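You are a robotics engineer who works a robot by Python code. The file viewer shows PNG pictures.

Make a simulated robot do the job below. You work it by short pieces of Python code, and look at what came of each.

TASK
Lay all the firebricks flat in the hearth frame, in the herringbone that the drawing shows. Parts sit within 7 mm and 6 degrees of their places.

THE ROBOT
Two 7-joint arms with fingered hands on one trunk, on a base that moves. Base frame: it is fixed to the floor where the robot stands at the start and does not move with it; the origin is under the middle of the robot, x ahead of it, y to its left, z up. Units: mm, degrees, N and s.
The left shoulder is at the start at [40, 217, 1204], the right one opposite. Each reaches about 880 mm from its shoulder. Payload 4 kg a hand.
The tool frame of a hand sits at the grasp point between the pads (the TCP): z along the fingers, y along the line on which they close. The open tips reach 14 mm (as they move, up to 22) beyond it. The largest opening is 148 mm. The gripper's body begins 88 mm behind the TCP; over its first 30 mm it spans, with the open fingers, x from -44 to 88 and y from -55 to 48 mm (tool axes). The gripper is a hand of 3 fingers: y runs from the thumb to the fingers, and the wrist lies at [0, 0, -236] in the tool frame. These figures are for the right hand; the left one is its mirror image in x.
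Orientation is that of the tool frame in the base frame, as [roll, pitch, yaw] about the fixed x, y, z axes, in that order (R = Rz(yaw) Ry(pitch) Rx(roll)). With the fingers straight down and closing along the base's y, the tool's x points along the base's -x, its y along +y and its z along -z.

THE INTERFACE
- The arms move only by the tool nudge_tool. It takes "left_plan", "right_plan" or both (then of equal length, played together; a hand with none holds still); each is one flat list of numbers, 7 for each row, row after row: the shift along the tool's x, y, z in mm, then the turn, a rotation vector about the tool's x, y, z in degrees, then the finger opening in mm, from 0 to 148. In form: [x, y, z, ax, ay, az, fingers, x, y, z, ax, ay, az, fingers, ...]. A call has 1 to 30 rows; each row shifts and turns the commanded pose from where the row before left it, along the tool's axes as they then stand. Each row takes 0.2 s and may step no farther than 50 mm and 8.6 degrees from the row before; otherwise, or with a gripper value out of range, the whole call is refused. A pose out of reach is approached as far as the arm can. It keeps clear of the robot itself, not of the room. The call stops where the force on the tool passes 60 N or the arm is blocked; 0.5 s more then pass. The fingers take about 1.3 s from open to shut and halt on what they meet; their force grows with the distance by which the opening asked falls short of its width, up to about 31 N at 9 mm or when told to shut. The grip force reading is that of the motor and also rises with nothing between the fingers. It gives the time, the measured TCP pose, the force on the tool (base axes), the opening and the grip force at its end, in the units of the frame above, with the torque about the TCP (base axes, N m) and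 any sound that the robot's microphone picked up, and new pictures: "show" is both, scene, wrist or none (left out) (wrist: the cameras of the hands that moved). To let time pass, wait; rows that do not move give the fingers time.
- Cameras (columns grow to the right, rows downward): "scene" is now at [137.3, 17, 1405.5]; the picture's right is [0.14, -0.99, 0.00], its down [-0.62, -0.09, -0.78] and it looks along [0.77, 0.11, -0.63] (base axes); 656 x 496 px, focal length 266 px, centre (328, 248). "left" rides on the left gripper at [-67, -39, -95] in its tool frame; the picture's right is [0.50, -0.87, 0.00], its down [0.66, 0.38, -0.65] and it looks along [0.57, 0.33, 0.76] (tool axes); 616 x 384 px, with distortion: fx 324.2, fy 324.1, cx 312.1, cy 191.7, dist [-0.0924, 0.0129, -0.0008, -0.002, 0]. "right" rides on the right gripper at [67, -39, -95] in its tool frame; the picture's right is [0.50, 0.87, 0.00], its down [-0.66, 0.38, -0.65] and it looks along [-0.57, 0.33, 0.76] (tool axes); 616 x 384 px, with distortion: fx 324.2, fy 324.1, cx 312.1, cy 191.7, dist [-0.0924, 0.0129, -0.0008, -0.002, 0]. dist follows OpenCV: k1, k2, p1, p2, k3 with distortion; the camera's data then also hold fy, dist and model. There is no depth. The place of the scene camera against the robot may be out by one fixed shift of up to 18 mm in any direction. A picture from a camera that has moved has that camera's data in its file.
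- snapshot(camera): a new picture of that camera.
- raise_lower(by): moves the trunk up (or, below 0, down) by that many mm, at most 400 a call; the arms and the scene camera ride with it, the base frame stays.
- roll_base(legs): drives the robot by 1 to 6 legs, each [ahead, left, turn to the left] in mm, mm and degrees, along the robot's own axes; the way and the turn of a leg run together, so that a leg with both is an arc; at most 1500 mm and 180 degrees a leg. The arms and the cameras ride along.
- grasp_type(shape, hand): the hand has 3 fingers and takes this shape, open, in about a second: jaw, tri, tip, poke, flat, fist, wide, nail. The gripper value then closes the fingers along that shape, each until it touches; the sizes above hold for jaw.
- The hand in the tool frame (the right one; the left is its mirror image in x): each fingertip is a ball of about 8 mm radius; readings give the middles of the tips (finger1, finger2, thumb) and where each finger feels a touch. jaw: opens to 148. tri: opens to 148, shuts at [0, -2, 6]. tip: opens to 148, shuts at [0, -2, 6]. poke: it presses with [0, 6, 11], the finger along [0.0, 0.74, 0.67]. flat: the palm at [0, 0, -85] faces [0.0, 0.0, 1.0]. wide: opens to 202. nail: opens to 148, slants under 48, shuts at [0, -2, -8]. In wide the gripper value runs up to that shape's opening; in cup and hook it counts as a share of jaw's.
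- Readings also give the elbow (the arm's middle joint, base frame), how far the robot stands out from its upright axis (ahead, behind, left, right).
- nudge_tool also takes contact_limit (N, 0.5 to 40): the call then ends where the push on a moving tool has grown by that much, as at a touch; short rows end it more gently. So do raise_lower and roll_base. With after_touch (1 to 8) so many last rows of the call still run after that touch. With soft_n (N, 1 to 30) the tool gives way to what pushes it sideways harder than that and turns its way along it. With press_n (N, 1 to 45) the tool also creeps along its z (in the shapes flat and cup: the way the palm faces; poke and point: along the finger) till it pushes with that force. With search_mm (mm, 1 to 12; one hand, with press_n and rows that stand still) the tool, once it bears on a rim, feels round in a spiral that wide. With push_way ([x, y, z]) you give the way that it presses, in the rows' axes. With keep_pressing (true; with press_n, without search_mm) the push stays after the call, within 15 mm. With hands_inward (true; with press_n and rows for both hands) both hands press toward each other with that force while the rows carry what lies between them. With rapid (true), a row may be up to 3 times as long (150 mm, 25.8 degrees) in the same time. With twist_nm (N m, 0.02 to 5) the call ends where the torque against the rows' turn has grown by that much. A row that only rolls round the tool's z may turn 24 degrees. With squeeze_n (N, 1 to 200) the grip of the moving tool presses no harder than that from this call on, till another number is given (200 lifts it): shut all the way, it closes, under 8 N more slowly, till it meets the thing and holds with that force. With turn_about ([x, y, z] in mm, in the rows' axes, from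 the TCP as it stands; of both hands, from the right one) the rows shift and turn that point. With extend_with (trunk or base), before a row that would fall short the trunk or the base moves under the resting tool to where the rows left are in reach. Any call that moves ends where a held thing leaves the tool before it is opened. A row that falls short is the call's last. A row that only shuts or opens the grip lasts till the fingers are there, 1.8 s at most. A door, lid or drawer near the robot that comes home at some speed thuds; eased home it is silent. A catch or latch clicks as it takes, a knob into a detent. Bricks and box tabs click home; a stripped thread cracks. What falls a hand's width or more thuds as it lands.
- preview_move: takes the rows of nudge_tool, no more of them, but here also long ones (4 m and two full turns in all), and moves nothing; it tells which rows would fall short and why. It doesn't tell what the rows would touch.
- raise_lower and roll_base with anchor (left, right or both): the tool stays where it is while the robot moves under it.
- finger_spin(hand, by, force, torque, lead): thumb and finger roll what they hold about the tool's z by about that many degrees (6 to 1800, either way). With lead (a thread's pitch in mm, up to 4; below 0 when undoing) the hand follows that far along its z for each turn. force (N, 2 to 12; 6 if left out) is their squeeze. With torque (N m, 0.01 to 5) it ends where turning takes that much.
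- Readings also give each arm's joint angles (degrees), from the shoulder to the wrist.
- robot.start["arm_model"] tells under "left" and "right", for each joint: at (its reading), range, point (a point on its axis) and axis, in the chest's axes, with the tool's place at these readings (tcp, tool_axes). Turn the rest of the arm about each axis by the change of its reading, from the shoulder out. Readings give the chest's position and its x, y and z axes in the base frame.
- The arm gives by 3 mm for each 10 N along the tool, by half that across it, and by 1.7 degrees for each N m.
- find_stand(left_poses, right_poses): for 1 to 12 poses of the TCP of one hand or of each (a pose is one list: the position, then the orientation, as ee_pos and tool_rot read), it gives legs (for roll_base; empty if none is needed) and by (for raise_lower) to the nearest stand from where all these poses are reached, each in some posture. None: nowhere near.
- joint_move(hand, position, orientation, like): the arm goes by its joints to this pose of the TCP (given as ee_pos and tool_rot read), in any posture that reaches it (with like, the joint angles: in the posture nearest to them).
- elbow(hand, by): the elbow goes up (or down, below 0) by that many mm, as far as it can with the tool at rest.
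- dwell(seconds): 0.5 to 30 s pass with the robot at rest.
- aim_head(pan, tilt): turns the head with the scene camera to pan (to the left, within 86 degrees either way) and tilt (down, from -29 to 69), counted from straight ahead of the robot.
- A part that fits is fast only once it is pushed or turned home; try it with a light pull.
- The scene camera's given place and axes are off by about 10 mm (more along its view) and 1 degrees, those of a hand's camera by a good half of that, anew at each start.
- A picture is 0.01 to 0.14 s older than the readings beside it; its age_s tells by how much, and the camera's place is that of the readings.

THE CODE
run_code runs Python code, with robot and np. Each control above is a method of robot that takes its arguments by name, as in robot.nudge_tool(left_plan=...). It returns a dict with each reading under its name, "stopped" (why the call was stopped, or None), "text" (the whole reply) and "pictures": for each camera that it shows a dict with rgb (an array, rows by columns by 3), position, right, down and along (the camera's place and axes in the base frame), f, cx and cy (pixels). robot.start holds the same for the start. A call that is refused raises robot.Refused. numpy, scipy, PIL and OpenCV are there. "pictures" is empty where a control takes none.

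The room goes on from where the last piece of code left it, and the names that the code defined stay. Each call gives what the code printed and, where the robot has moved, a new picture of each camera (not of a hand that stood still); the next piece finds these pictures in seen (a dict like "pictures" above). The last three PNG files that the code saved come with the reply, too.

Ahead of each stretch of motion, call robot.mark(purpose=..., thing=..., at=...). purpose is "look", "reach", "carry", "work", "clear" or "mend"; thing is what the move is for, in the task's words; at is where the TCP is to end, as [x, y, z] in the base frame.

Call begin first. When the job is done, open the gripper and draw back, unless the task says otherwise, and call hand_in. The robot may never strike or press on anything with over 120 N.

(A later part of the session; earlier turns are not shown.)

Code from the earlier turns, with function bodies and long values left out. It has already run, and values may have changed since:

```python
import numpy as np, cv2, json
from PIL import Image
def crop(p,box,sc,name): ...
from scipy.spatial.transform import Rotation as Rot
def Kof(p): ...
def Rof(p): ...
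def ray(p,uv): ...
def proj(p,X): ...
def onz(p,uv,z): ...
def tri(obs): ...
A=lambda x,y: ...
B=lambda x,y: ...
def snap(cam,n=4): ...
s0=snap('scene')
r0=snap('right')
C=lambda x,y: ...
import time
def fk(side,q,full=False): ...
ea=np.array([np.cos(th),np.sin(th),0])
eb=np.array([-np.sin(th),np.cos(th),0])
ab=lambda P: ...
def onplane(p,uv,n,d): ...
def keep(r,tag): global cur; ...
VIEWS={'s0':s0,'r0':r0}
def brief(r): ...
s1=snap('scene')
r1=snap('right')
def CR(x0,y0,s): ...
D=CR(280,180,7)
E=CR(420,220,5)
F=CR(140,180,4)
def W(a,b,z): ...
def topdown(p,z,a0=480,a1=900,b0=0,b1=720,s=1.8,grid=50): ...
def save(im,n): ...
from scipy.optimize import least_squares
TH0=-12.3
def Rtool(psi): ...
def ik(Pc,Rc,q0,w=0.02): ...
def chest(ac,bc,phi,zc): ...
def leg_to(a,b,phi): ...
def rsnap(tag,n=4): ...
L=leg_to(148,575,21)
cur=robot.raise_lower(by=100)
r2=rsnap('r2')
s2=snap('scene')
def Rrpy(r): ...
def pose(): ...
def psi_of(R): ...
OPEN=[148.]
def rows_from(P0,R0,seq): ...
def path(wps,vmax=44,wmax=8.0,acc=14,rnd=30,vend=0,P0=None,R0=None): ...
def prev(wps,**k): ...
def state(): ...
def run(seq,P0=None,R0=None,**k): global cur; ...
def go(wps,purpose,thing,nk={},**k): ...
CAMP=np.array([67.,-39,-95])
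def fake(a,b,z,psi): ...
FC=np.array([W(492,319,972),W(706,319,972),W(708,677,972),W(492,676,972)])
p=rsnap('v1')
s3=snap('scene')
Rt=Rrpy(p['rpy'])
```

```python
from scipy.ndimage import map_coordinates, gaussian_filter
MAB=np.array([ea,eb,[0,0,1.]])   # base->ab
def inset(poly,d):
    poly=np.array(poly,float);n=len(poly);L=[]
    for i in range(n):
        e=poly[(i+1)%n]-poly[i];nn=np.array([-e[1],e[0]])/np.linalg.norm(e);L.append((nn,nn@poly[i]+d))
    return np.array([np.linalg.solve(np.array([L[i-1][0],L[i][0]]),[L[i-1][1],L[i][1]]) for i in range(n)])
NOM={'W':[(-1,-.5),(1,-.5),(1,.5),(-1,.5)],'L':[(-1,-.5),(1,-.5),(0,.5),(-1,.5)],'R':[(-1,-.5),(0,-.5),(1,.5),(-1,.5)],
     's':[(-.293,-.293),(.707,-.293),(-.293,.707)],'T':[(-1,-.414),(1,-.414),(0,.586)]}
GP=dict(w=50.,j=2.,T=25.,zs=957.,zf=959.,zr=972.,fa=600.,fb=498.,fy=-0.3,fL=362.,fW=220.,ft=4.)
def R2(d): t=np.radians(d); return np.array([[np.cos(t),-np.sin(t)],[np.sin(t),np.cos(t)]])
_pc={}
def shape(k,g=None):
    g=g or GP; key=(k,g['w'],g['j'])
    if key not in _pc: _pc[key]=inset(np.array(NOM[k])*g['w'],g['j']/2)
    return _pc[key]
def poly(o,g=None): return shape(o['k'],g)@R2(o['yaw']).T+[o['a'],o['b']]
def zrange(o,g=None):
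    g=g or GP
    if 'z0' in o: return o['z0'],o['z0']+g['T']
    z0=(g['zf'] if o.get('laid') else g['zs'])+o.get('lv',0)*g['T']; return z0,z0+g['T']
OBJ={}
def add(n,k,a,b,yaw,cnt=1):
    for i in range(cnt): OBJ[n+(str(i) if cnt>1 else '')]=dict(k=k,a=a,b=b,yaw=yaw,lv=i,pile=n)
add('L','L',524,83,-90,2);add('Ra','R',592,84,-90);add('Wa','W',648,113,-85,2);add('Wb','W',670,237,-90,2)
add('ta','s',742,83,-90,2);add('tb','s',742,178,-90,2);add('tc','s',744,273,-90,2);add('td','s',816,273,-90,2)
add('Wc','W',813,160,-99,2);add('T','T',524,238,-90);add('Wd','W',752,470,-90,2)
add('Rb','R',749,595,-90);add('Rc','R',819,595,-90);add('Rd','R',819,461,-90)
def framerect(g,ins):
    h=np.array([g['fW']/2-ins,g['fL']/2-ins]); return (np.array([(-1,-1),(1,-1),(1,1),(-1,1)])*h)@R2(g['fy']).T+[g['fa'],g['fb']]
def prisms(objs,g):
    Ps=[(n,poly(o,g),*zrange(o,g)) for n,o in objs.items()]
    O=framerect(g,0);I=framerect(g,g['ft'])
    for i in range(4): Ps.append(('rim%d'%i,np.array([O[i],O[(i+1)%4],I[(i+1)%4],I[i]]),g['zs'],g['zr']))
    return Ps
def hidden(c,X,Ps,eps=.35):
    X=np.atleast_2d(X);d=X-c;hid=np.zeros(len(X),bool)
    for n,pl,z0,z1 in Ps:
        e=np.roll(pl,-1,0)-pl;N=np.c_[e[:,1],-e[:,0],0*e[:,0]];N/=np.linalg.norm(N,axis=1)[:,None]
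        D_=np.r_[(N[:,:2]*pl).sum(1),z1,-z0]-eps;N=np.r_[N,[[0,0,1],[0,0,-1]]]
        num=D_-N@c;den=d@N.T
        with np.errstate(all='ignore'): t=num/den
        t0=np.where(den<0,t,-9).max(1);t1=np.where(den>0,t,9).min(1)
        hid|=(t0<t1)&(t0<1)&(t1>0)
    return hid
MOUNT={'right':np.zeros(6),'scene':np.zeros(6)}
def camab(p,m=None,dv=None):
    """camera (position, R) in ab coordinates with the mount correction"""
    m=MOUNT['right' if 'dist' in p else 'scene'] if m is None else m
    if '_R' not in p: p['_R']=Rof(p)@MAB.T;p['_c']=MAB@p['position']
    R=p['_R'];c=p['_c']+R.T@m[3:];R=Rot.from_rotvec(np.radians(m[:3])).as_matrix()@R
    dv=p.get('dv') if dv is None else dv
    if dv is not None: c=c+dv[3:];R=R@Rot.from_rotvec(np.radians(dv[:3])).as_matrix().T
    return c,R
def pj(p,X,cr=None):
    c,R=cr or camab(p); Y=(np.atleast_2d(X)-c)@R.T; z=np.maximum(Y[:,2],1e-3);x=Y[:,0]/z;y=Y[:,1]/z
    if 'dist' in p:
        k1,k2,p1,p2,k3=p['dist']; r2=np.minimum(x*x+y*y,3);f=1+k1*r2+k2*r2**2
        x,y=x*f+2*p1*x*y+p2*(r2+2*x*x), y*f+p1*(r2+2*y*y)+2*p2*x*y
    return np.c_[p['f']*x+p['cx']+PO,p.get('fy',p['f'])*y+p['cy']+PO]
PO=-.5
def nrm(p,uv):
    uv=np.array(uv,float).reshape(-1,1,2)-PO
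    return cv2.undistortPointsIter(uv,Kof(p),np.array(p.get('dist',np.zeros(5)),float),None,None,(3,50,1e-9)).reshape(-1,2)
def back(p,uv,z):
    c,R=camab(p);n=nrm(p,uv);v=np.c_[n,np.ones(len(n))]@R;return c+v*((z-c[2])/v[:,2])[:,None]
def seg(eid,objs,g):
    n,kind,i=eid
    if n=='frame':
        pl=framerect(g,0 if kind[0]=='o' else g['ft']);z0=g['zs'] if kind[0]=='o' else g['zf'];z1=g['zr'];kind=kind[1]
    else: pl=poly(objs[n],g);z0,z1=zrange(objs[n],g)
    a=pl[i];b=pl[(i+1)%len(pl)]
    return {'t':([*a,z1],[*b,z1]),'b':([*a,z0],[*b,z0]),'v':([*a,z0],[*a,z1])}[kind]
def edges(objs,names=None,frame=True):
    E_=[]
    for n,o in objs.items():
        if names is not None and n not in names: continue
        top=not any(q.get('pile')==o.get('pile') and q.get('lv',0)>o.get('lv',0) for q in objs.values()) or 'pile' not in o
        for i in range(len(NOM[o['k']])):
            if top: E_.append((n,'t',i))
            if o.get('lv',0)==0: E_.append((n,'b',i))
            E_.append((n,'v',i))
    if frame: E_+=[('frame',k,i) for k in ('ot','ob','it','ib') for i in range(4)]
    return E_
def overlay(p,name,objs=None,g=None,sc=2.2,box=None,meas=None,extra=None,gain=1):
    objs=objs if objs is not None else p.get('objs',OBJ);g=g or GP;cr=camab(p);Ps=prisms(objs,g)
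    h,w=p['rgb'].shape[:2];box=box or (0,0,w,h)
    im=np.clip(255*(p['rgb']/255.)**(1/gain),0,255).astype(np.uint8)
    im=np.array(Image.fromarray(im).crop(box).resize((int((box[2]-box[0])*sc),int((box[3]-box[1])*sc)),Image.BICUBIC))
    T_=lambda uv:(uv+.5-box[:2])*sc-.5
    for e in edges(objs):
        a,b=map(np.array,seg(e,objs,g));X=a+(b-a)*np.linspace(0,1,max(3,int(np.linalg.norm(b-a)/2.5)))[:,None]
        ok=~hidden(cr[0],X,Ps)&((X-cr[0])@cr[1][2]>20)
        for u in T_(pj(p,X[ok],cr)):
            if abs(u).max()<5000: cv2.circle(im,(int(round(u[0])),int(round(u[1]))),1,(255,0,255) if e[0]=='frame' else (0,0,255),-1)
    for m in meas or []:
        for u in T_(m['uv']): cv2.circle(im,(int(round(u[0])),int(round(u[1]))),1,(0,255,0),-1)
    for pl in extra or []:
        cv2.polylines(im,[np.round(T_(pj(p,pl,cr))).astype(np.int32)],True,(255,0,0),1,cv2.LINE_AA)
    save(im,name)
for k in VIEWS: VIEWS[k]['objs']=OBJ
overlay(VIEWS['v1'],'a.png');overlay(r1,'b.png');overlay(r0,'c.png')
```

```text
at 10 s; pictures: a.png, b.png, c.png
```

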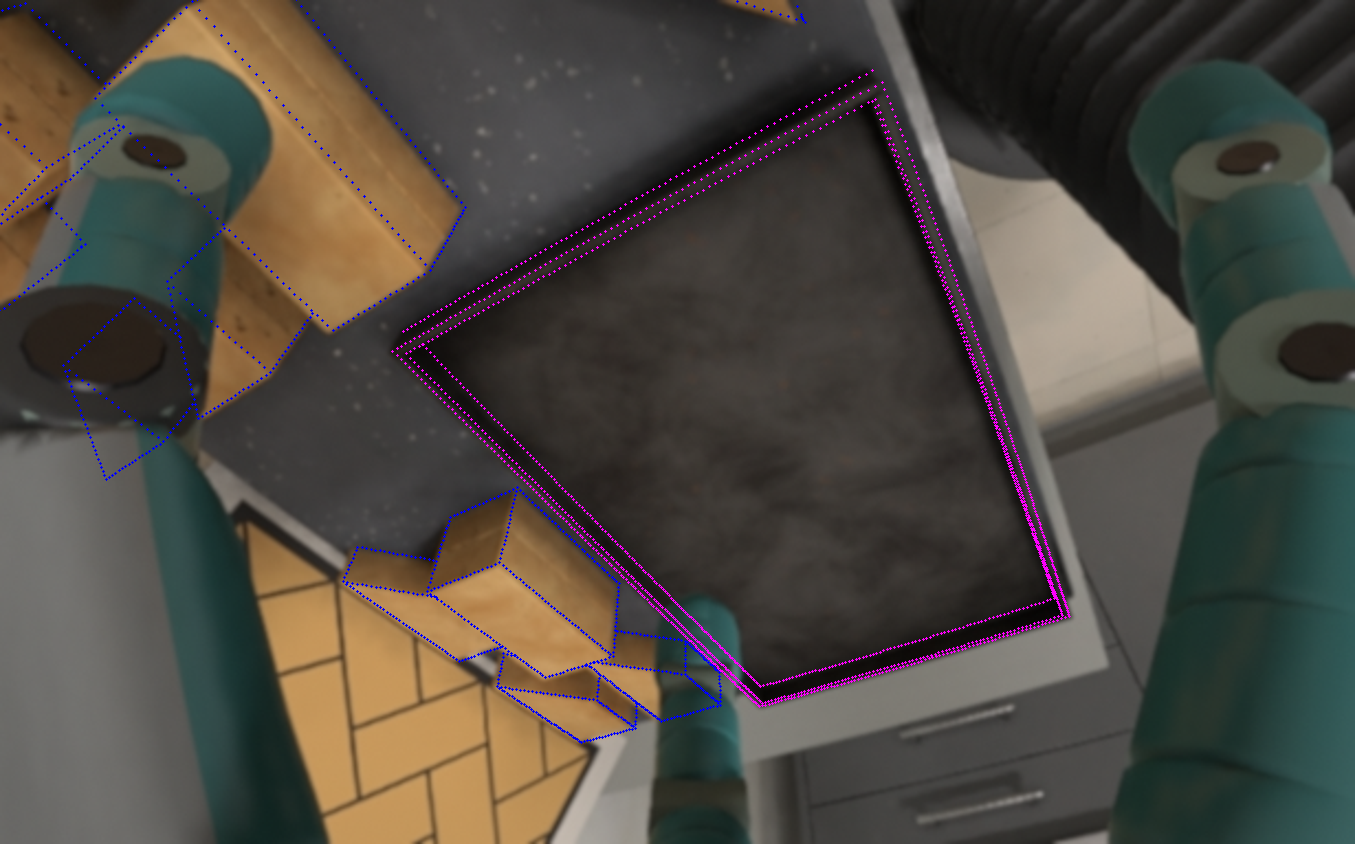

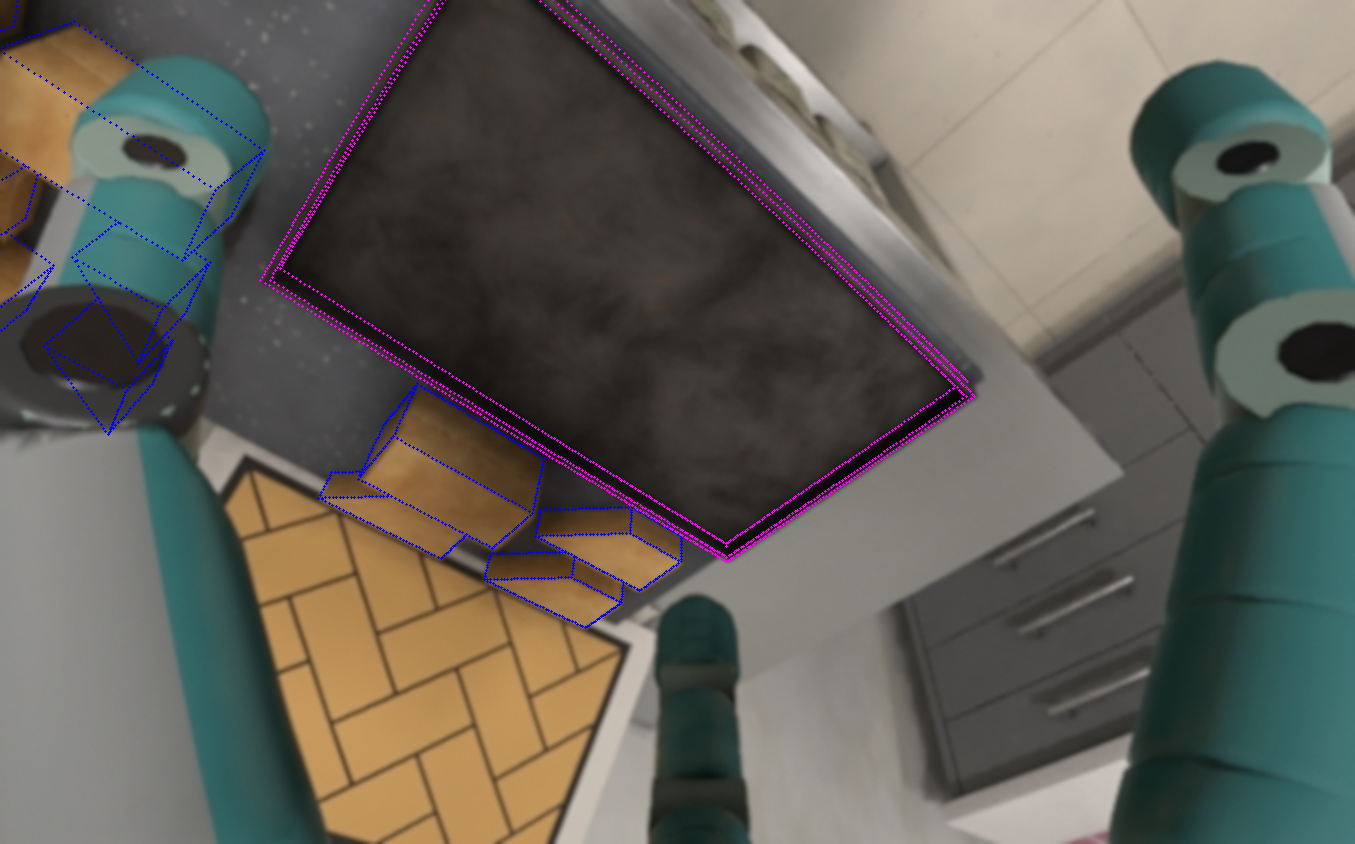

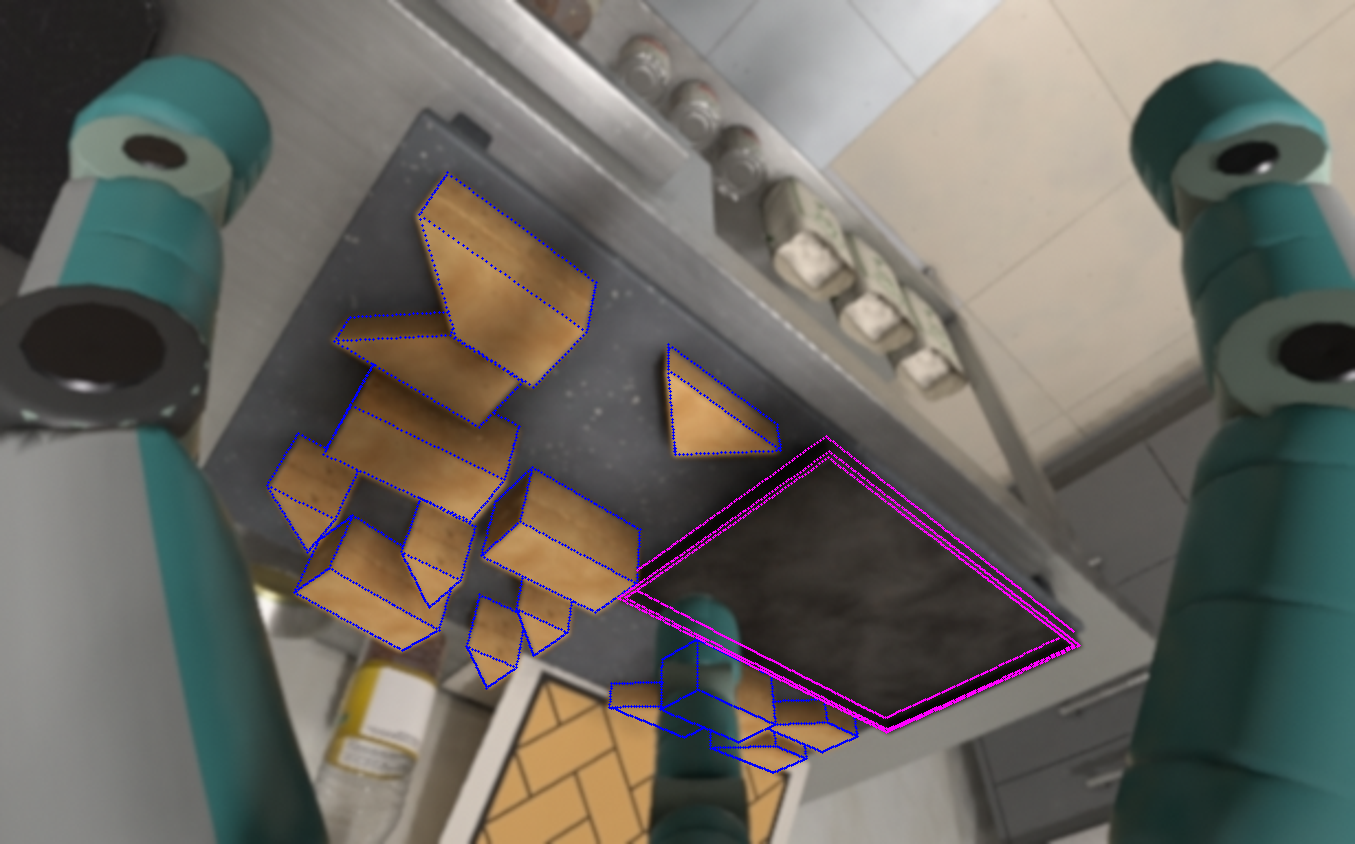

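```python
import copy
def openmask():
    m=np.zeros((384,616),np.uint8)
    for pl in ([(0,290),(60,175),(75,100),(130,55),(230,55),(280,120),(235,250),(215,440),(280,580),(340,844),(0,844)],
               [(640,844),(650,610),(700,585),(748,610),(755,844)],
               [(1355,170),(1330,100),(1250,50),(1170,60),(1120,130),(1180,280),(1205,440),(1160,560),(1105,844),(1355,844)]):
        cv2.fillPoly(m,[np.round(np.array(pl)/2.2).astype(np.int32)],1)
    return m
def tealmask(p):
    I=p['rgb'].astype(float); return ((I[...,1]>I[...,0]*1.12+4)).astype(np.uint8)
def getmask(p):
    if 'mask' not in p:
        m=tealmask(p)
        if 'dist' in p: m|=fingermask(p)
        p['mask']=cv2.dilate(m,np.ones((5,5),np.uint8))
    return p['mask']
def fingermask(p): return openmask()
def measure(p,objs=None,g=None,rad=4.,names=None,frame=True,step=4.,thr=1.2):
    objs=objs if objs is not None else p.get('objs',OBJ);g=g or GP;cr=camab(p);Ps=prisms(objs,g);M=getmask(p);h,w=M.shape
    if '_I' not in p:
        p['_I']=[gaussian_filter(p['rgb'][...,c].astype(float),.7) for c in range(3)]
    cand=[]
    for e in edges(objs):
        a,b=map(np.array,seg(e,objs,g))
        if min((a-cr[0])@cr[1][2],(b-cr[0])@cr[1][2])<15 and max((a-cr[0])@cr[1][2],(b-cr[0])@cr[1][2])<15: continue
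        t=np.linspace(0,1,max(8,int(np.linalg.norm(b-a)*2)));X=a+(b-a)*t[:,None]
        uv=pj(p,X,cr);ok=((X-cr[0])@cr[1][2]>20)&(uv[:,0]>0)&(uv[:,0]<w-1)&(uv[:,1]>0)&(uv[:,1]<h-1)
        if ok.sum()<2: continue
        ok[ok]&=~hidden(cr[0],X[ok],Ps)
        if ok.sum()>1: cand.append((e,uv,ok))
    if not cand: return []
    from scipy.spatial import cKDTree
    allp=np.concatenate([uv[ok] for e,uv,ok in cand]);alli=np.concatenate([np.full(ok.sum(),i) for i,(e,uv,ok) in enumerate(cand)]);tree=cKDTree(allp)
    out=[];ss=np.arange(-rad-1.5,rad+1.51,.25);sep=p.get('sep',3.5 if 'dist' in p else 2.2)
    for i,(e,uv,ok) in enumerate(cand):
        if e[0]=='frame':
            if not frame or e[1] not in FE: continue
        elif names is not None and e[0] not in names: continue
        s=np.r_[0,np.cumsum(np.linalg.norm(np.diff(uv,axis=0),axis=1))];tg=np.gradient(uv,axis=0);tg/=np.linalg.norm(tg,axis=1)[:,None]+1e-9
        idx=np.unique(np.searchsorted(s,np.arange(2,s[-1]-2,step if e[0]!='frame' else step*2)));idx=idx[ok[idx]]
        pts=[];wt=[]
        for k in idx:
            nb=tree.query_ball_point(uv[k],sep)
            if (alli[nb]!=i).any() and not (e[0]=='frame' and all(cand[x][0][0]=='frame' for x in alli[nb]) and FLAX): continue
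            n_=np.array([-tg[k,1],tg[k,0]]);L=uv[k]+ss[:,None,None]*n_+np.array([-1.5,0,1.5])[None,:,None]*tg[k]
            if L[...,0].min()<1 or L[...,1].min()<1 or L[...,0].max()>w-2 or L[...,1].max()>h-2: continue
            if M[np.round(L[...,1]).astype(int),np.round(L[...,0]).astype(int)].any(): continue
            pr=np.array([map_coordinates(I,[L[...,1],L[...,0]],order=1).mean(1) for I in p['_I']]).T
            pr=gaussian_filter(pr,(2,0),mode='nearest');gr=np.linalg.norm(np.gradient(pr,.25,axis=0),axis=1)/1.732
            loc=[j for j in range(5,len(ss)-5) if gr[j]>=gr[j-1] and gr[j]>gr[j+1] and gr[j]>thr]
            if not loc: continue
            j=max(loc,key=lambda j:gr[j]*np.exp(-(ss[j]/rad)**2))
            d=ss[j]+.25*.5*(gr[j-1]-gr[j+1])/(gr[j-1]-2*gr[j]+gr[j+1])
            pts.append(uv[k]+d*n_);wt.append(min(1,gr[j]/6))
        if len(pts)>=2: out.append(dict(e=e,uv=np.array(pts),n=np.c_[nrm(p,pts),np.ones(len(pts))],w=np.array(wt)))
    return out
FE=('ot',);FLAX=False
def resid(p,ms,objs,g,cr):
    c,R=cr;r=[]
    for m in ms:
        a,b=seg(m['e'],objs,g);A_=R@(a-c);B_=R@(b-c)
        l=np.array([A_[1]*B_[2]-A_[2]*B_[1],A_[2]*B_[0]-A_[0]*B_[2],A_[0]*B_[1]-A_[1]*B_[0]]);r.append(m['n']@l/np.hypot(l[0],l[1])*p['f']*m['w'])
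    return np.concatenate(r) if r else np.zeros(0)
for s_ in (s0,s1,s2,s3): s_['objs']=OBJ
def scenemask(p,pls):
    m=tealmask(p)
    for pl in pls: cv2.fillPoly(m,[np.array(pl,np.int32)],1)
    p['mask']=cv2.dilate(m,np.ones((3,3),np.uint8))
arm=[(0,0),(250,60),(250,165),(205,222),(185,222),(100,400),(0,496)];fing=[(340,170),(368,175),(338,280),(335,293),(312,293),(322,220)];th_=[(415,170),(475,150),(475,195),(455,258),(430,258)]
scenemask(s0,[arm,fing,th_]);scenemask(s1,[arm,fing,th_]);scenemask(s2,[arm,fing,th_]);scenemask(s3,[arm,[(595,370),(656,365),(656,400),(595,400)]])
def bundle(views,gk,rads=(4,2.5),mounts=('right','scene')):
    piles=sorted({o['pile'] for o in OBJ.values()})
    for rad in rads:
        MS=[measure(p,rad=rad if 'dist' in p else min(rad,3)) for p in views]
        rep={n:[o for o in OBJ.values() if o['pile']==n] for n in piles}
        x0=np.r_[[GP[k] for k in gk],np.ravel([[rep[n][0][k] for k in ('a','b','yaw')] for n in piles]),np.ravel([MOUNT[m] for m in mounts]),np.ravel([p.get('dv',np.zeros(6)) for p in views])]
        def unpack(x):
            i=0
            for k in gk: GP[k]=x[i];i+=1
            for n in piles:
                for o in rep[n]: o['a'],o['b'],o['yaw']=x[i:i+3]
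                i+=3
            for m in mounts: MOUNT[m]=x[i:i+6].copy();i+=6
            for p in views: p['dv']=x[i:i+6].copy();i+=6
        def f(x):
            unpack(x);r=[resid(p,ms,OBJ,GP,camab(p)) for p,ms in zip(views,MS)]
            r=np.concatenate(r);r=np.sign(r)*np.sqrt(np.log1p((r/.5)**2))*.6
            pr=[MOUNT[m]/(np.array([.5]*3+[3]*3) if m=='right' else np.array([1]*3+[8]*3)) for m in mounts]+[p['dv']/np.array([.08]*3+[.7]*3) for p in views]
            return np.r_[r,np.ravel(pr),(x-x0)*.02]
        r=least_squares(f,x0,max_nfev=15,x_scale='jac');unpack(r.x)
        print([(len(x),round(float(np.median(abs(x))),2)) for x in (resid(p,ms,OBJ,GP,camab(p)) for p,ms in zip(views,MS))])
    return MS
# first align the scene camera's mount on its own
def fitmount(views,cam,rads):
    for rad in rads:
        MS=[measure(p,rad=rad) for p in views]
        def f(x):
            r=np.concatenate([resid(p,ms,p['objs'],GP,camab(p,x)) for p,ms in zip(views,MS)]);return np.r_[np.sign(r)*np.sqrt(np.log1p((r/1.)**2)),x/np.array([1]*3+[8]*3)]
        MOUNT[cam]=least_squares(f,MOUNT[cam]).x
def pnp_init():
    Pw=[];obs=[]
    for p,uv,X in [(s0,D(828,773),(500,35.4,1007)),(s0,D(498,688),(500,132,1007)),(s1,E(1034,897),(500,35.4,1007)),(s1,E(632,775),(500,132,1007)),(s0,A(675,532),(708,317,972)),(s1,F(1134,367),(708,317,972)),(s0,A(278,450),(710,678,972)),(s1,F(582,236),(710,678,972)),(s1,F(388,472),(491,679,972)),(s1,E(712,315),(728,51,1007))]: obs.append((p,uv,np.array(X,float)))
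    MOUNT['scene']=least_squares(lambda x:np.r_[np.ravel([pj(p,X,camab(p,x))[0]-uv for p,uv,X in obs]),x/np.array([1]*3+[8]*3)],np.zeros(6)).x
pnp_init();print(MOUNT)
t=time.time();fitmount([s0,s1,s2,s3],'scene',(4,3));print(MOUNT,time.time()-t)
VS=[r0,r1,r2,VIEWS['v1'],s0,s1,s2,s3]
MS=bundle(VS,['w','j','T','zs','zr','fa','fb','fy','fL','fW']);print(time.time()-t)
np.set_printoptions(precision=2,suppress=True,linewidth=160)
print({k:round(float(v),2) for k,v in GP.items()},MOUNT)
for n,o in OBJ.items():
    if o['lv']==0: print(n,np.array([o['a'],o['b'],o['yaw']]))
for p in VS: print(p['dv'])
overlay(VS[3],'a.png',meas=MS[3]);overlay(s1,'b.png',meas=MS[5],box=(220,200,640,440),sc=3.4)
```

```text
{'right': array([0., 0., 0., 0., 0., 0.]), 'scene': array([  0.2,  -0.4,  -0.5,  -2. ,   9.1, -11.5])}
{'right': array([0., 0., 0., 0., 0., 0.]), 'scene': array([ 0.5, -0.9, -0.4, -4.9,  6.9, -6.6])} 3.5232300758361816
[(308, 0.15), (146, 0.25), (24, 0.08), (296, 0.14), (115, 0.14), (282, 0.13), (217, 0.1), (184, 0.12)]
[(310, 0.15), (169, 0.2), (36, 0.16), (295, 0.12), (122, 0.15), (283, 0.13), (231, 0.11), (194, 0.12)]
33.10458946228027
{'w': 49.59, 'j': 0.66, 'T': 24.67, 'zs': 958.17, 'zf': 959.0, 'zr': 971.85, 'fa': 601.41, 'fb': 498.98, 'fy': 0.01, 'fL': 361.69, 'fW': 219.36, 'ft': 4.0} {'right': array([0.1 , 0.28, 0.1 , 0.69, 1.06, 1.47]), 'scene': array([  0.3 ,  -0.43,  -0.34,  -2.34,   5.22, -11.01])}
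L0 [526.67  82.56 -90.  ]
Ra [594.67  82.71 -89.55]
Wa0 [652.37 115.6  -84.94]
Wb0 [673.85 238.38 -90.13]
ta0 [746.28  85.15 -90.52]
tb0 [746.47 180.22 -90.1 ]
tc0 [746.85 274.98 -89.37]
td0 [819.17 275.09 -89.62]
Wc0 [ 818.17  161.29 -100.48]
T [527.68 238.31 -90.01]
Wd0 [757.09 473.51 -90.17]
Rb [753.81 597.39 -90.09]
Rc [824.74 597.45 -90.55]
Rd [824.32 462.47 -89.8 ]
[-0.03  0.07  0.01  0.24 -0.19 -0.16]
[ 0.01 -0.04 -0.    0.21  0.39  0.24]
[-0.02  0.03 -0.   -0.17 -0.16 -0.03]
[ 0.05 -0.05 -0.01 -0.21 -0.03 -0.07]
[-0.01  0.02  0.   -0.12 -0.03 -0.11]
[ 0.03  0.   -0.   -0.07  0.2  -0.15]
[-0.01 -0.01  0.    0.04 -0.11  0.12]
[-0.01 -0.01 -0.    0.08 -0.06  0.17]
at 10 s; pictures: a.png, b.png
```

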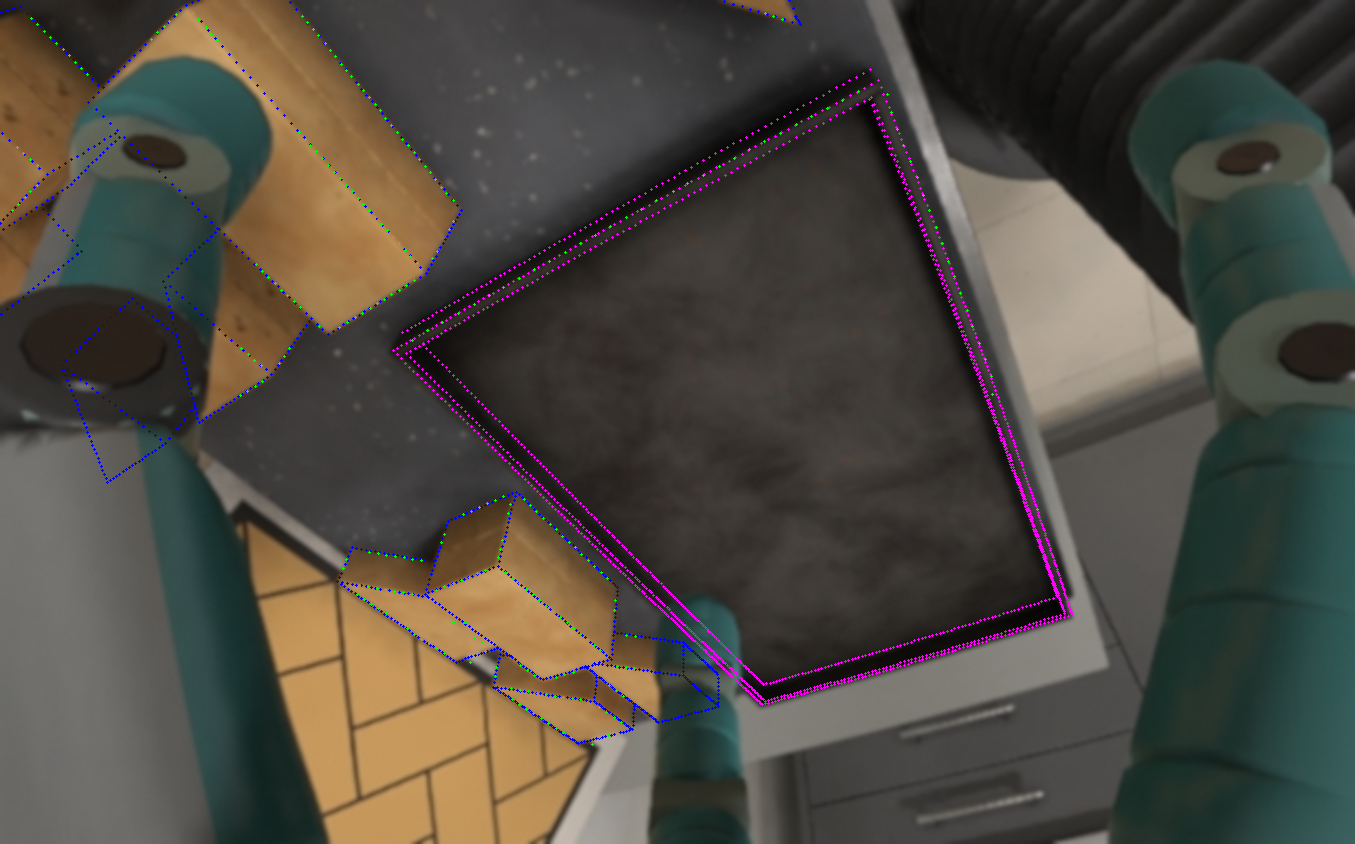

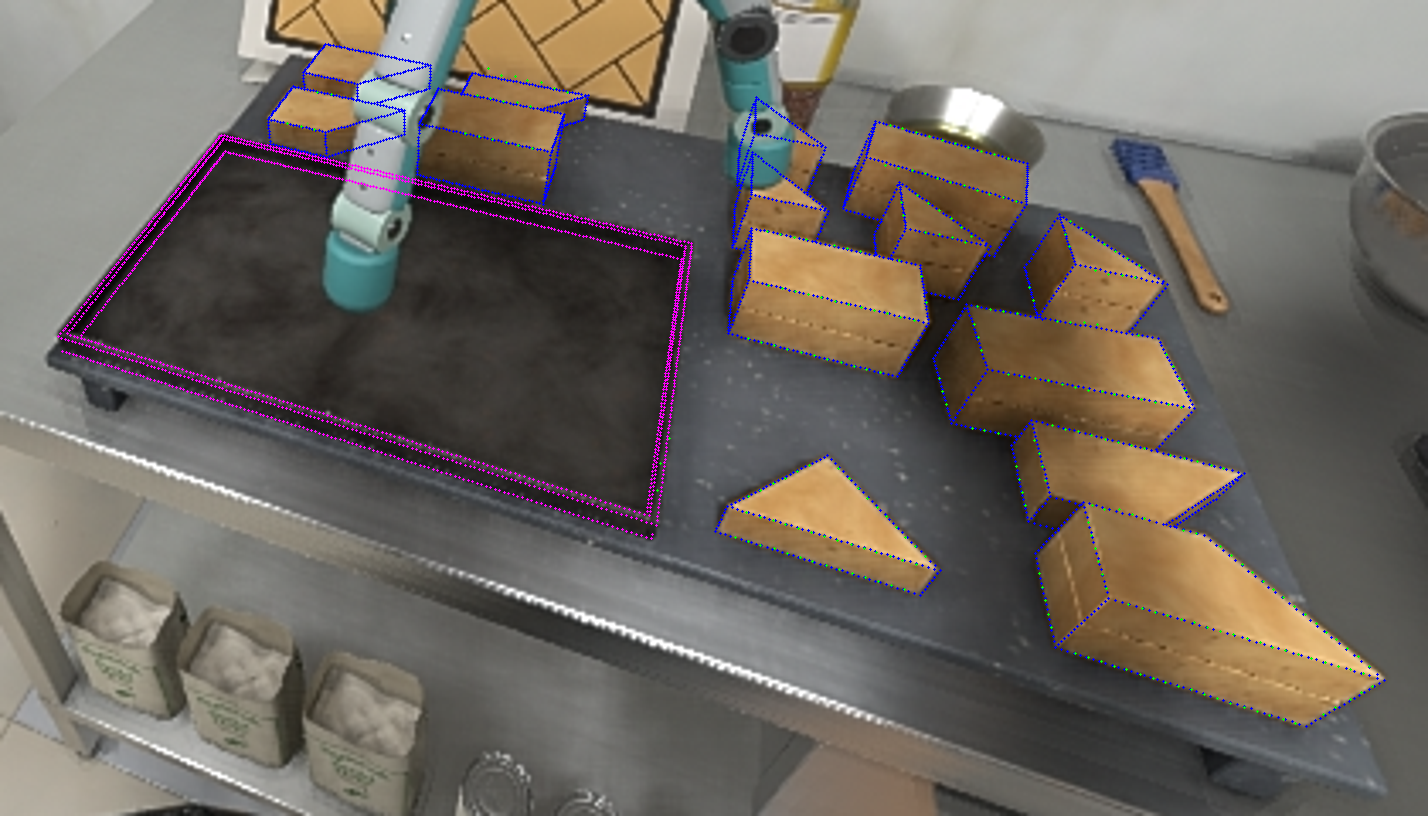

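```python
go([(530,241,1060,120,75),(528,238.3,1020,120,62)],'reach','large triangular firebrick',rnd=40)
p=rsnap('v2'); p['objs']=OBJ;print(cur['right_fingertips'])
crop(p,(0,0,616,384),2.2,'a.png');overlay(p,'b.png')
```

```text
t 12.4 stop: None | ab [ 527.32  238.41 1019.  ] psi 120.0 tilt [-0.14, 0.04] F [ 0.59  0.13 -0.1 ] w 66.7 gf 0.0 q [114.0, 105.0, -121.0, 137.0, -134.0, 109.0, 79.0]
  >> ["right joints allow a turn about the tool's z of: [120.0, -260.0]"]
[[35.1, 20.2, 5.7], [-35.7, 20.3, 5.6], [0.0, -42.7, 6.6]]
at 12 s; pictures: scene, right, a.png, b.png
```

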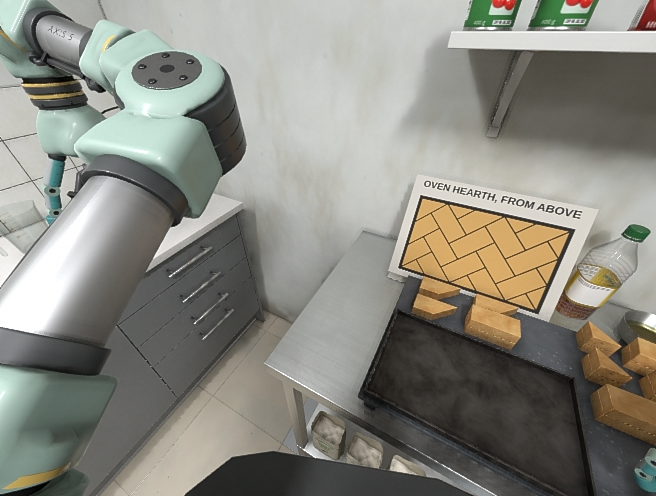

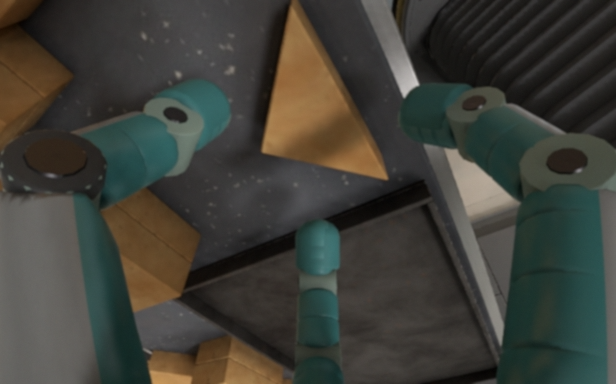

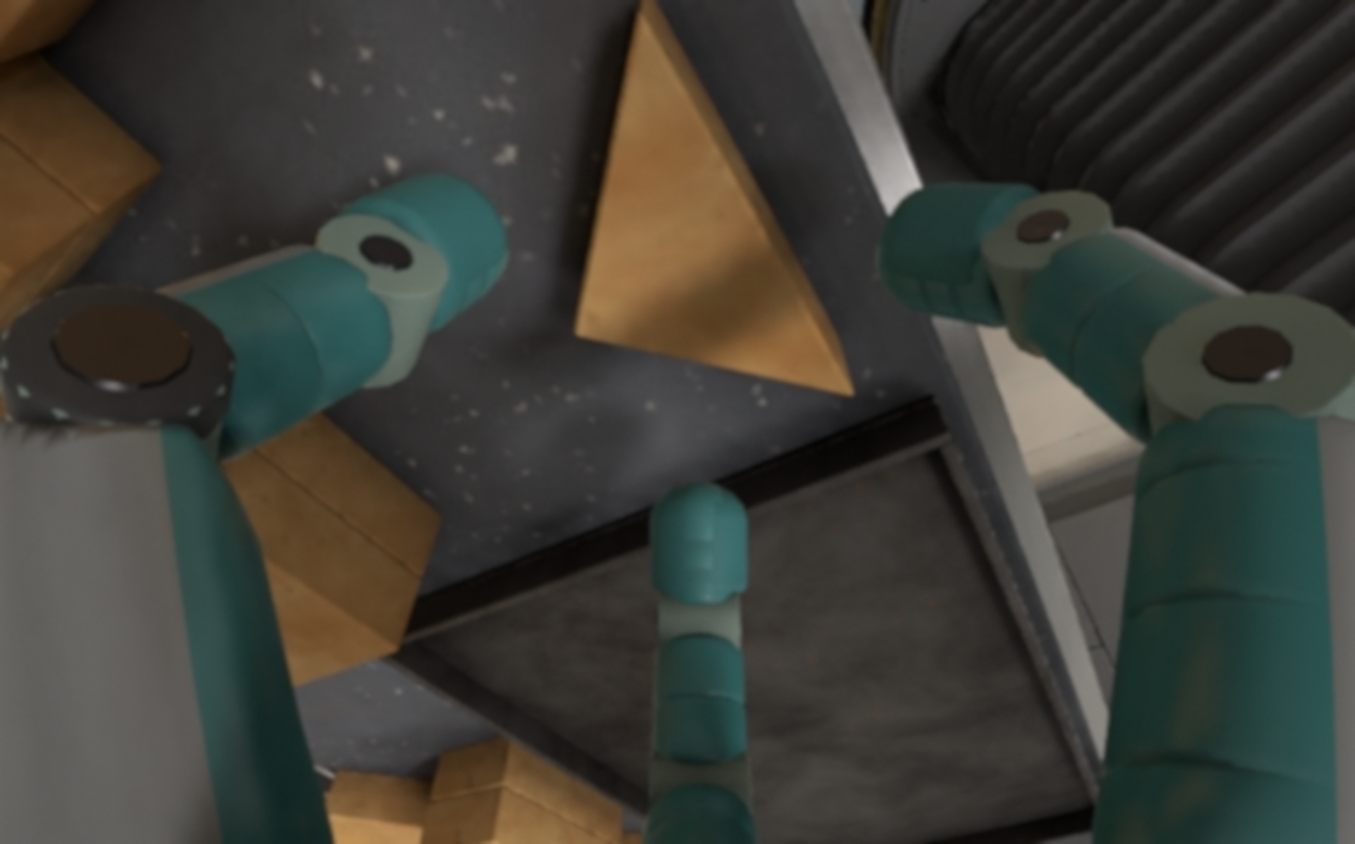

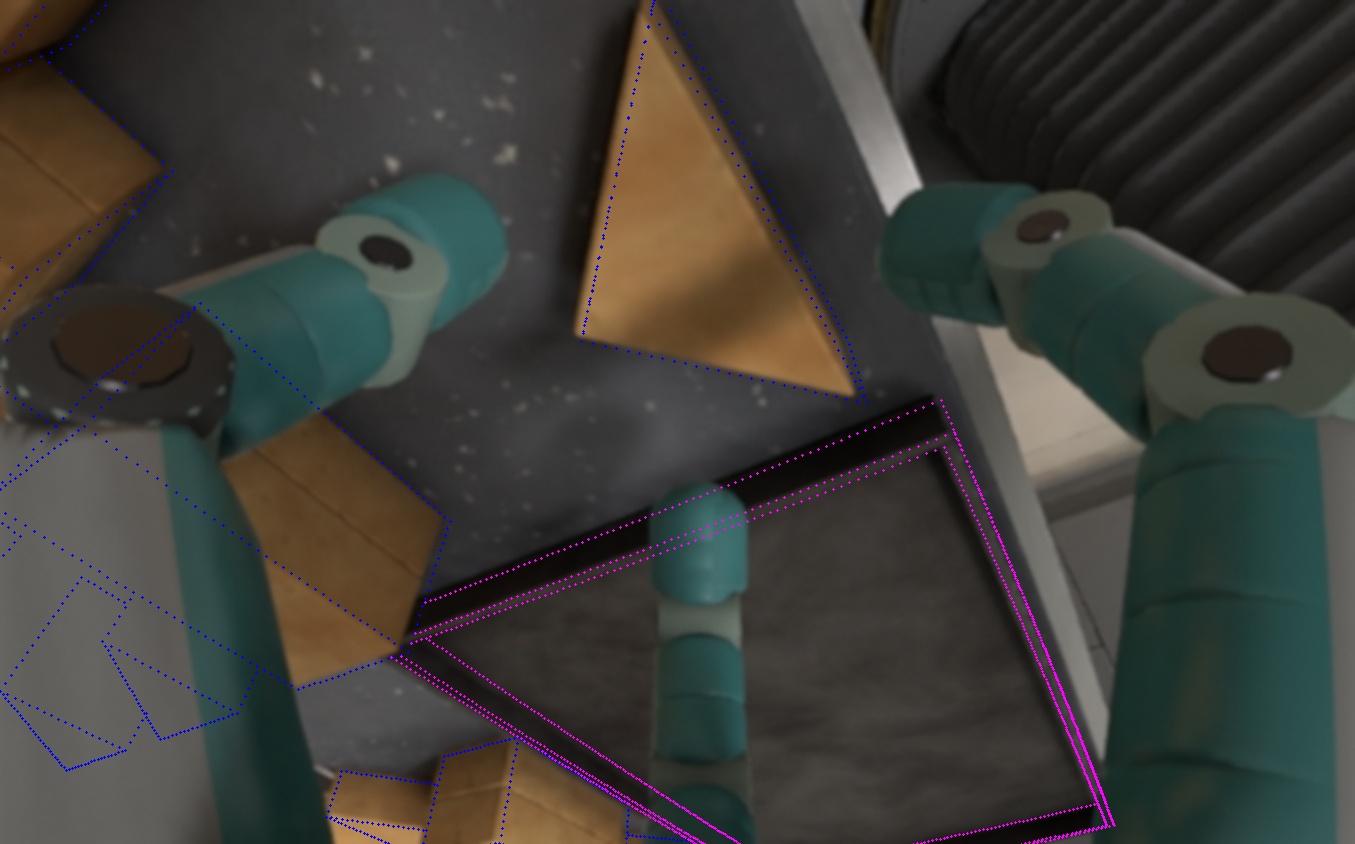

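```python
CAMP=np.array([67.1,-38.7,-95.3]);CAMR=np.array([[.5,.8660,0],[-.6550,.3782,-.6543],[-.5666,.3271,.7563]]);u_,s_,vt_=np.linalg.svd(CAMR);CAMR=u_@vt_
def camtool(m=None):
    m=MOUNT['right'] if m is None else m
    return CAMP+CAMR.T@m[3:],Rot.from_rotvec(np.radians(m[:3])).as_matrix()@CAMR
FD=[np.array([.866,.5,0]),np.array([-.866,.5,0]),np.array([0,-1.,0])]
def hinge(p,xy,f,off):
    c,R=camtool();v=np.r_[nrm(p,np.array(xy)/2.2-.5)[0],1]@R;n=np.cross(FD[f],[0,0,1.]);n*=np.sign(n@c);X=c+v*(off-n@c)/(n@v);return np.array([X@FD[f],X[2]])
v1=VIEWS['v1'];v2=VIEWS['v2']
for off in (9,11):
  print('open f1',hinge(v1,(1247,158),0,off),hinge(v1,(1325,352),0,off),'thumb',hinge(v1,(155,151),2,off),hinge(v1,(93,345),2,off+3))
  print('62   f1',hinge(v2,(1043,226),0,off),hinge(v2,(1247,353),0,off),'thumb',hinge(v2,(386,252),2,off),hinge(v2,(122,345),2,off+3))
im=np.array(Image.fromarray(v2['rgb']).resize((1848,1152),Image.BICUBIC))
def ball(c,r):
    d=c-camtool()[0];d/=np.linalg.norm(d);a=np.cross(d,[1,0,0.]);a/=np.linalg.norm(a);b=np.cross(d,a);t=np.linspace(0,6.283,40)[:,None];return c+r*(a*np.cos(t)+b*np.sin(t))
for tp in cur['right_fingertips']:
    for rr in (8,10): cv2.polylines(im,[np.round((pj(v2,ball(np.array(tp),rr),camtool())+.5)*3).astype(np.int32)],True,(255,0,0),1)
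save(im[150:900,400:1600],'a.png')
```

```text
open f1 [ 81.05 -16.4 ] [ 69.94 -47.62] thumb [ 79.13 -12.43] [ 65.26 -47.37]
62   f1 [ 57.97 -11.93] [ 64.93 -44.4 ] thumb [ 50.02 -11.92] [ 63.49 -46.15]
open f1 [ 79.54 -19.2 ] [ 68.82 -49.3 ] thumb [ 77.65 -15.33] [ 64.22 -49.14]
62   f1 [ 57.28 -14.89] [ 63.99 -46.19] thumb [ 49.57 -14.84] [ 62.52 -47.96]
at 12 s; pictures: a.png
```

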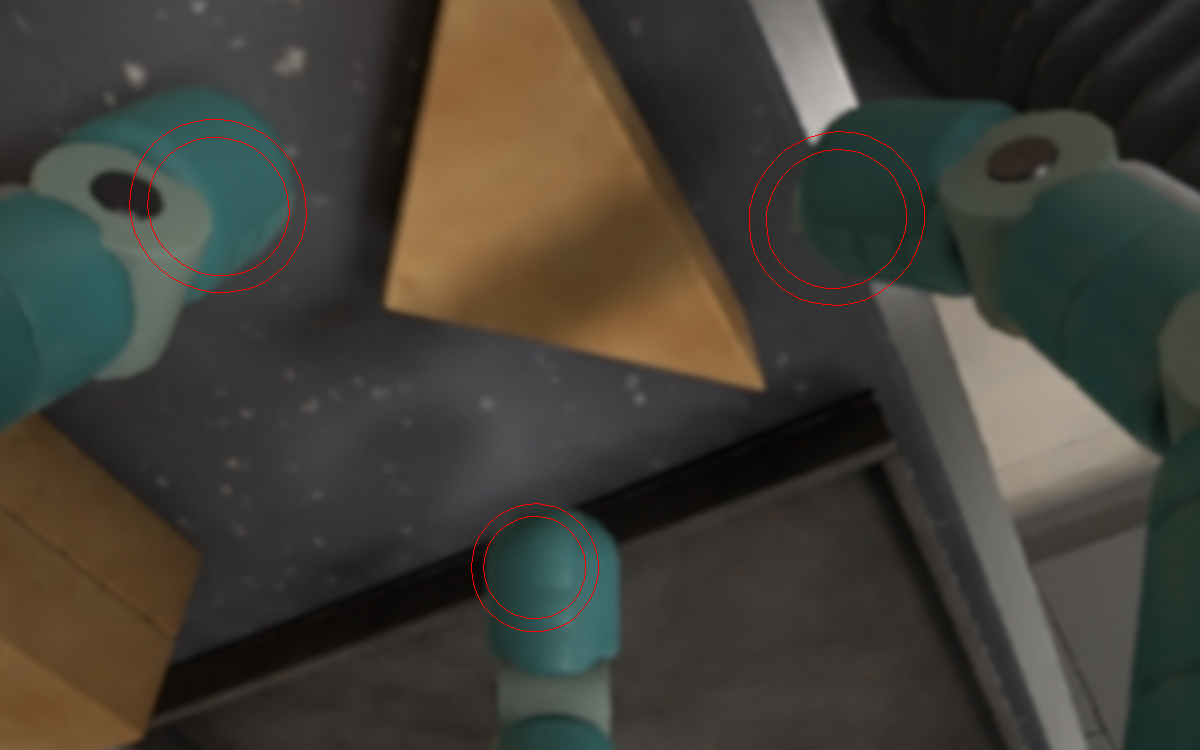

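```python
def chain(r,f):
    # (radius, z, thickness) along a finger whose tip is at radius r
    sl=np.radians(np.interp(r,[8,22,40,82],[48,44,38 if f<2 else 27,-6]));h=(r+23*np.sin(sl),6-23*np.cos(sl))
    m=(np.interp(r,[8,40,82],[55,64,68]),-47.)
    return [(r+2*np.sin(sl),6-2*np.cos(sl),11.),(*h,12.),(*m,14. if f<2 else 17.),(46,-92,14. if f<2 else 19.)]
def fingermask(p):
    m=np.zeros((384,616),np.uint8);cr=camtool()
    for f in range(3):
        ch=np.array(chain(np.linalg.norm(p['tips'][f][:2]),f))
        for i in range(3):
            for t in np.linspace(0,1,9):
                r,z,w=ch[i]*(1-t)+ch[i+1]*t;c=FD[f]*r+[0,0,z]
                if (c-cr[0])@cr[1][2]<w+6: continue
                cv2.fillConvexPoly(m,cv2.convexHull(np.clip(np.round(pj(p,ball(c,w),cr)),-3000,3000).astype(np.int32)),1)
    for pl in ([(0,300),(160,420),(230,430),(285,580),(345,844),(0,844)],[(1355,380),(1135,440),(1090,844),(1355,844)]):
        if np.linalg.norm(p['tips'][0][:2])<70: cv2.fillPoly(m,[np.round(np.array(pl)/2.2).astype(np.int32)],1)
    return m
MOUNT['right'][3]=-2.2
mk=getmask(v2);im=v2['rgb'].copy();im[mk>0]=im[mk>0]//2+np.array([100,0,0],np.uint8);save(im,'a.png')
F2=[((82,6),316.8),((41,6),317.5),((65,-47),318.3)]
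def mountprior():
    cr=camtool();return np.array([(pj(v2,FD[1]*r+[0,0,z],cr)[0,0]-u)/.35 for (r,z),u in F2])
def bundle(views,gk,rads=(4,2.5),mounts=('right','scene')):
    piles=sorted({o['pile'] for o in OBJ.values()})
    for rad in rads:
        MS=[measure(p,rad=rad if 'dist' in p else min(rad,3)) for p in views]
        rep={n:[o for o in OBJ.values() if o['pile']==n] for n in piles}
        x0=np.r_[[GP[k] for k in gk],np.ravel([[rep[n][0][k] for k in ('a','b','yaw')] for n in piles]),np.ravel([MOUNT[m] for m in mounts]),np.ravel([p.get('dv',np.zeros(6)) for p in views])]
        def unpack(x):
            i=0
            for k in gk: GP[k]=x[i];i+=1
            for n in piles:
                for o in rep[n]: o['a'],o['b'],o['yaw']=x[i:i+3]
                i+=3
            for m in mounts: MOUNT[m]=x[i:i+6].copy();i+=6
            for p in views: p['dv']=x[i:i+6].copy();i+=6
        def f(x):
            unpack(x);r=[resid(p,ms,OBJ,GP,camab(p)) for p,ms in zip(views,MS)]
            r=np.concatenate(r);r=np.sign(r)*np.sqrt(np.log1p((r/.5)**2))*.6
            pr=[MOUNT[m]/(np.array([.5]*3+[3]*3) if m=='right' else np.array([1]*3+[8]*3)) for m in mounts]+[p['dv']/np.array([.08]*3+[.7]*3) for p in views]
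            return np.r_[r,np.ravel(pr),(x-x0)*.02,mountprior()]
        r=least_squares(f,x0,max_nfev=12,x_scale='jac');unpack(r.x)
        print([(len(x),round(float(np.median(abs(x))),2)) for x in (resid(p,ms,OBJ,GP,camab(p)) for p,ms in zip(views,MS))])
    return MS
MOUNT['right'][3]=0.69;v2['dv']=np.array([0,0,0,-2.,0,0]);
VS=[r0,r1,r2,v1,v2,s0,s1,s2,s3]
MS=bundle(VS,['w','j','T','zs','zr','fa','fb','fy','fL','fW'],rads=(5,2.5))
def report():
    print({k:round(float(v),2) for k,v in GP.items()},MOUNT)
    for n,o in OBJ.items():
        if o.get('lv',0)==0: print(n,np.array([o['a'],o['b'],o['yaw']]),end='; ')
report();print([p['dv'] for p in VS[:5]],mountprior(),camtool()[0])
overlay(v2,'b.png',meas=MS[4],gain=1.3)
```

```text
[(306, 0.19), (168, 0.21), (34, 0.23), (292, 0.21), (238, 0.11), (121, 0.16), (285, 0.13), (231, 0.1), (196, 0.12)]
[(314, 0.2), (165, 0.22), (35, 0.16), (294, 0.2), (276, 0.1), (120, 0.17), (283, 0.12), (230, 0.12), (197, 0.14)]
{'w': 50.12, 'j': 1.45, 'T': 24.85, 'zs': 956.74, 'zf': 959.0, 'zr': 971.36, 'fa': 605.01, 'fb': 500.59, 'fy': -0.03, 'fL': 361.19, 'fW': 217.64, 'ft': 4.0} {'right': array([ 0.03,  0.13,  0.06, -2.54,  3.98,  3.66]), 'scene': array([ 0.31, -0.41, -0.35, -1.01,  2.99, -6.79])}
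L0 [531.39  82.85 -89.93]; Ra [599.61  82.96 -89.87]; Wa0 [657.08 115.99 -85.06]; Wb0 [678.63 239.75 -90.21]; ta0 [751.02  85.94 -90.77]; tb0 [751.22 181.76 -90.13]; tc0 [751.54 276.67 -89.85]; td0 [823.8  276.66 -89.78]; Wc0 [ 822.8   162.52 -100.53]; T [532.37 238.88 -89.87]; Wd0 [761.85 474.92 -89.83]; Rb [758.6  598.4  -89.79]; Rc [829.51 598.57 -90.49]; Rd [829.2  463.33 -89.9 ]; [array([-0.03,  0.05,  0.02,  0.49, -0.33, -0.39]), array([ 0.  , -0.06,  0.02,  0.18, -0.29,  0.45]), array([-0.01, -0.  ,  0.01,  0.07, -0.01,  0.07]), array([ 0.02, -0.02, -0.12,  0.29,  0.13, -0.14]), array([ 0.01,  0.04,  0.08, -0.99,  0.48, -0.01])] [-0.17  0.52 -0.34] [ 61.15 -38.2  -95.13]
at 12 s; pictures: a.png, b.png
```

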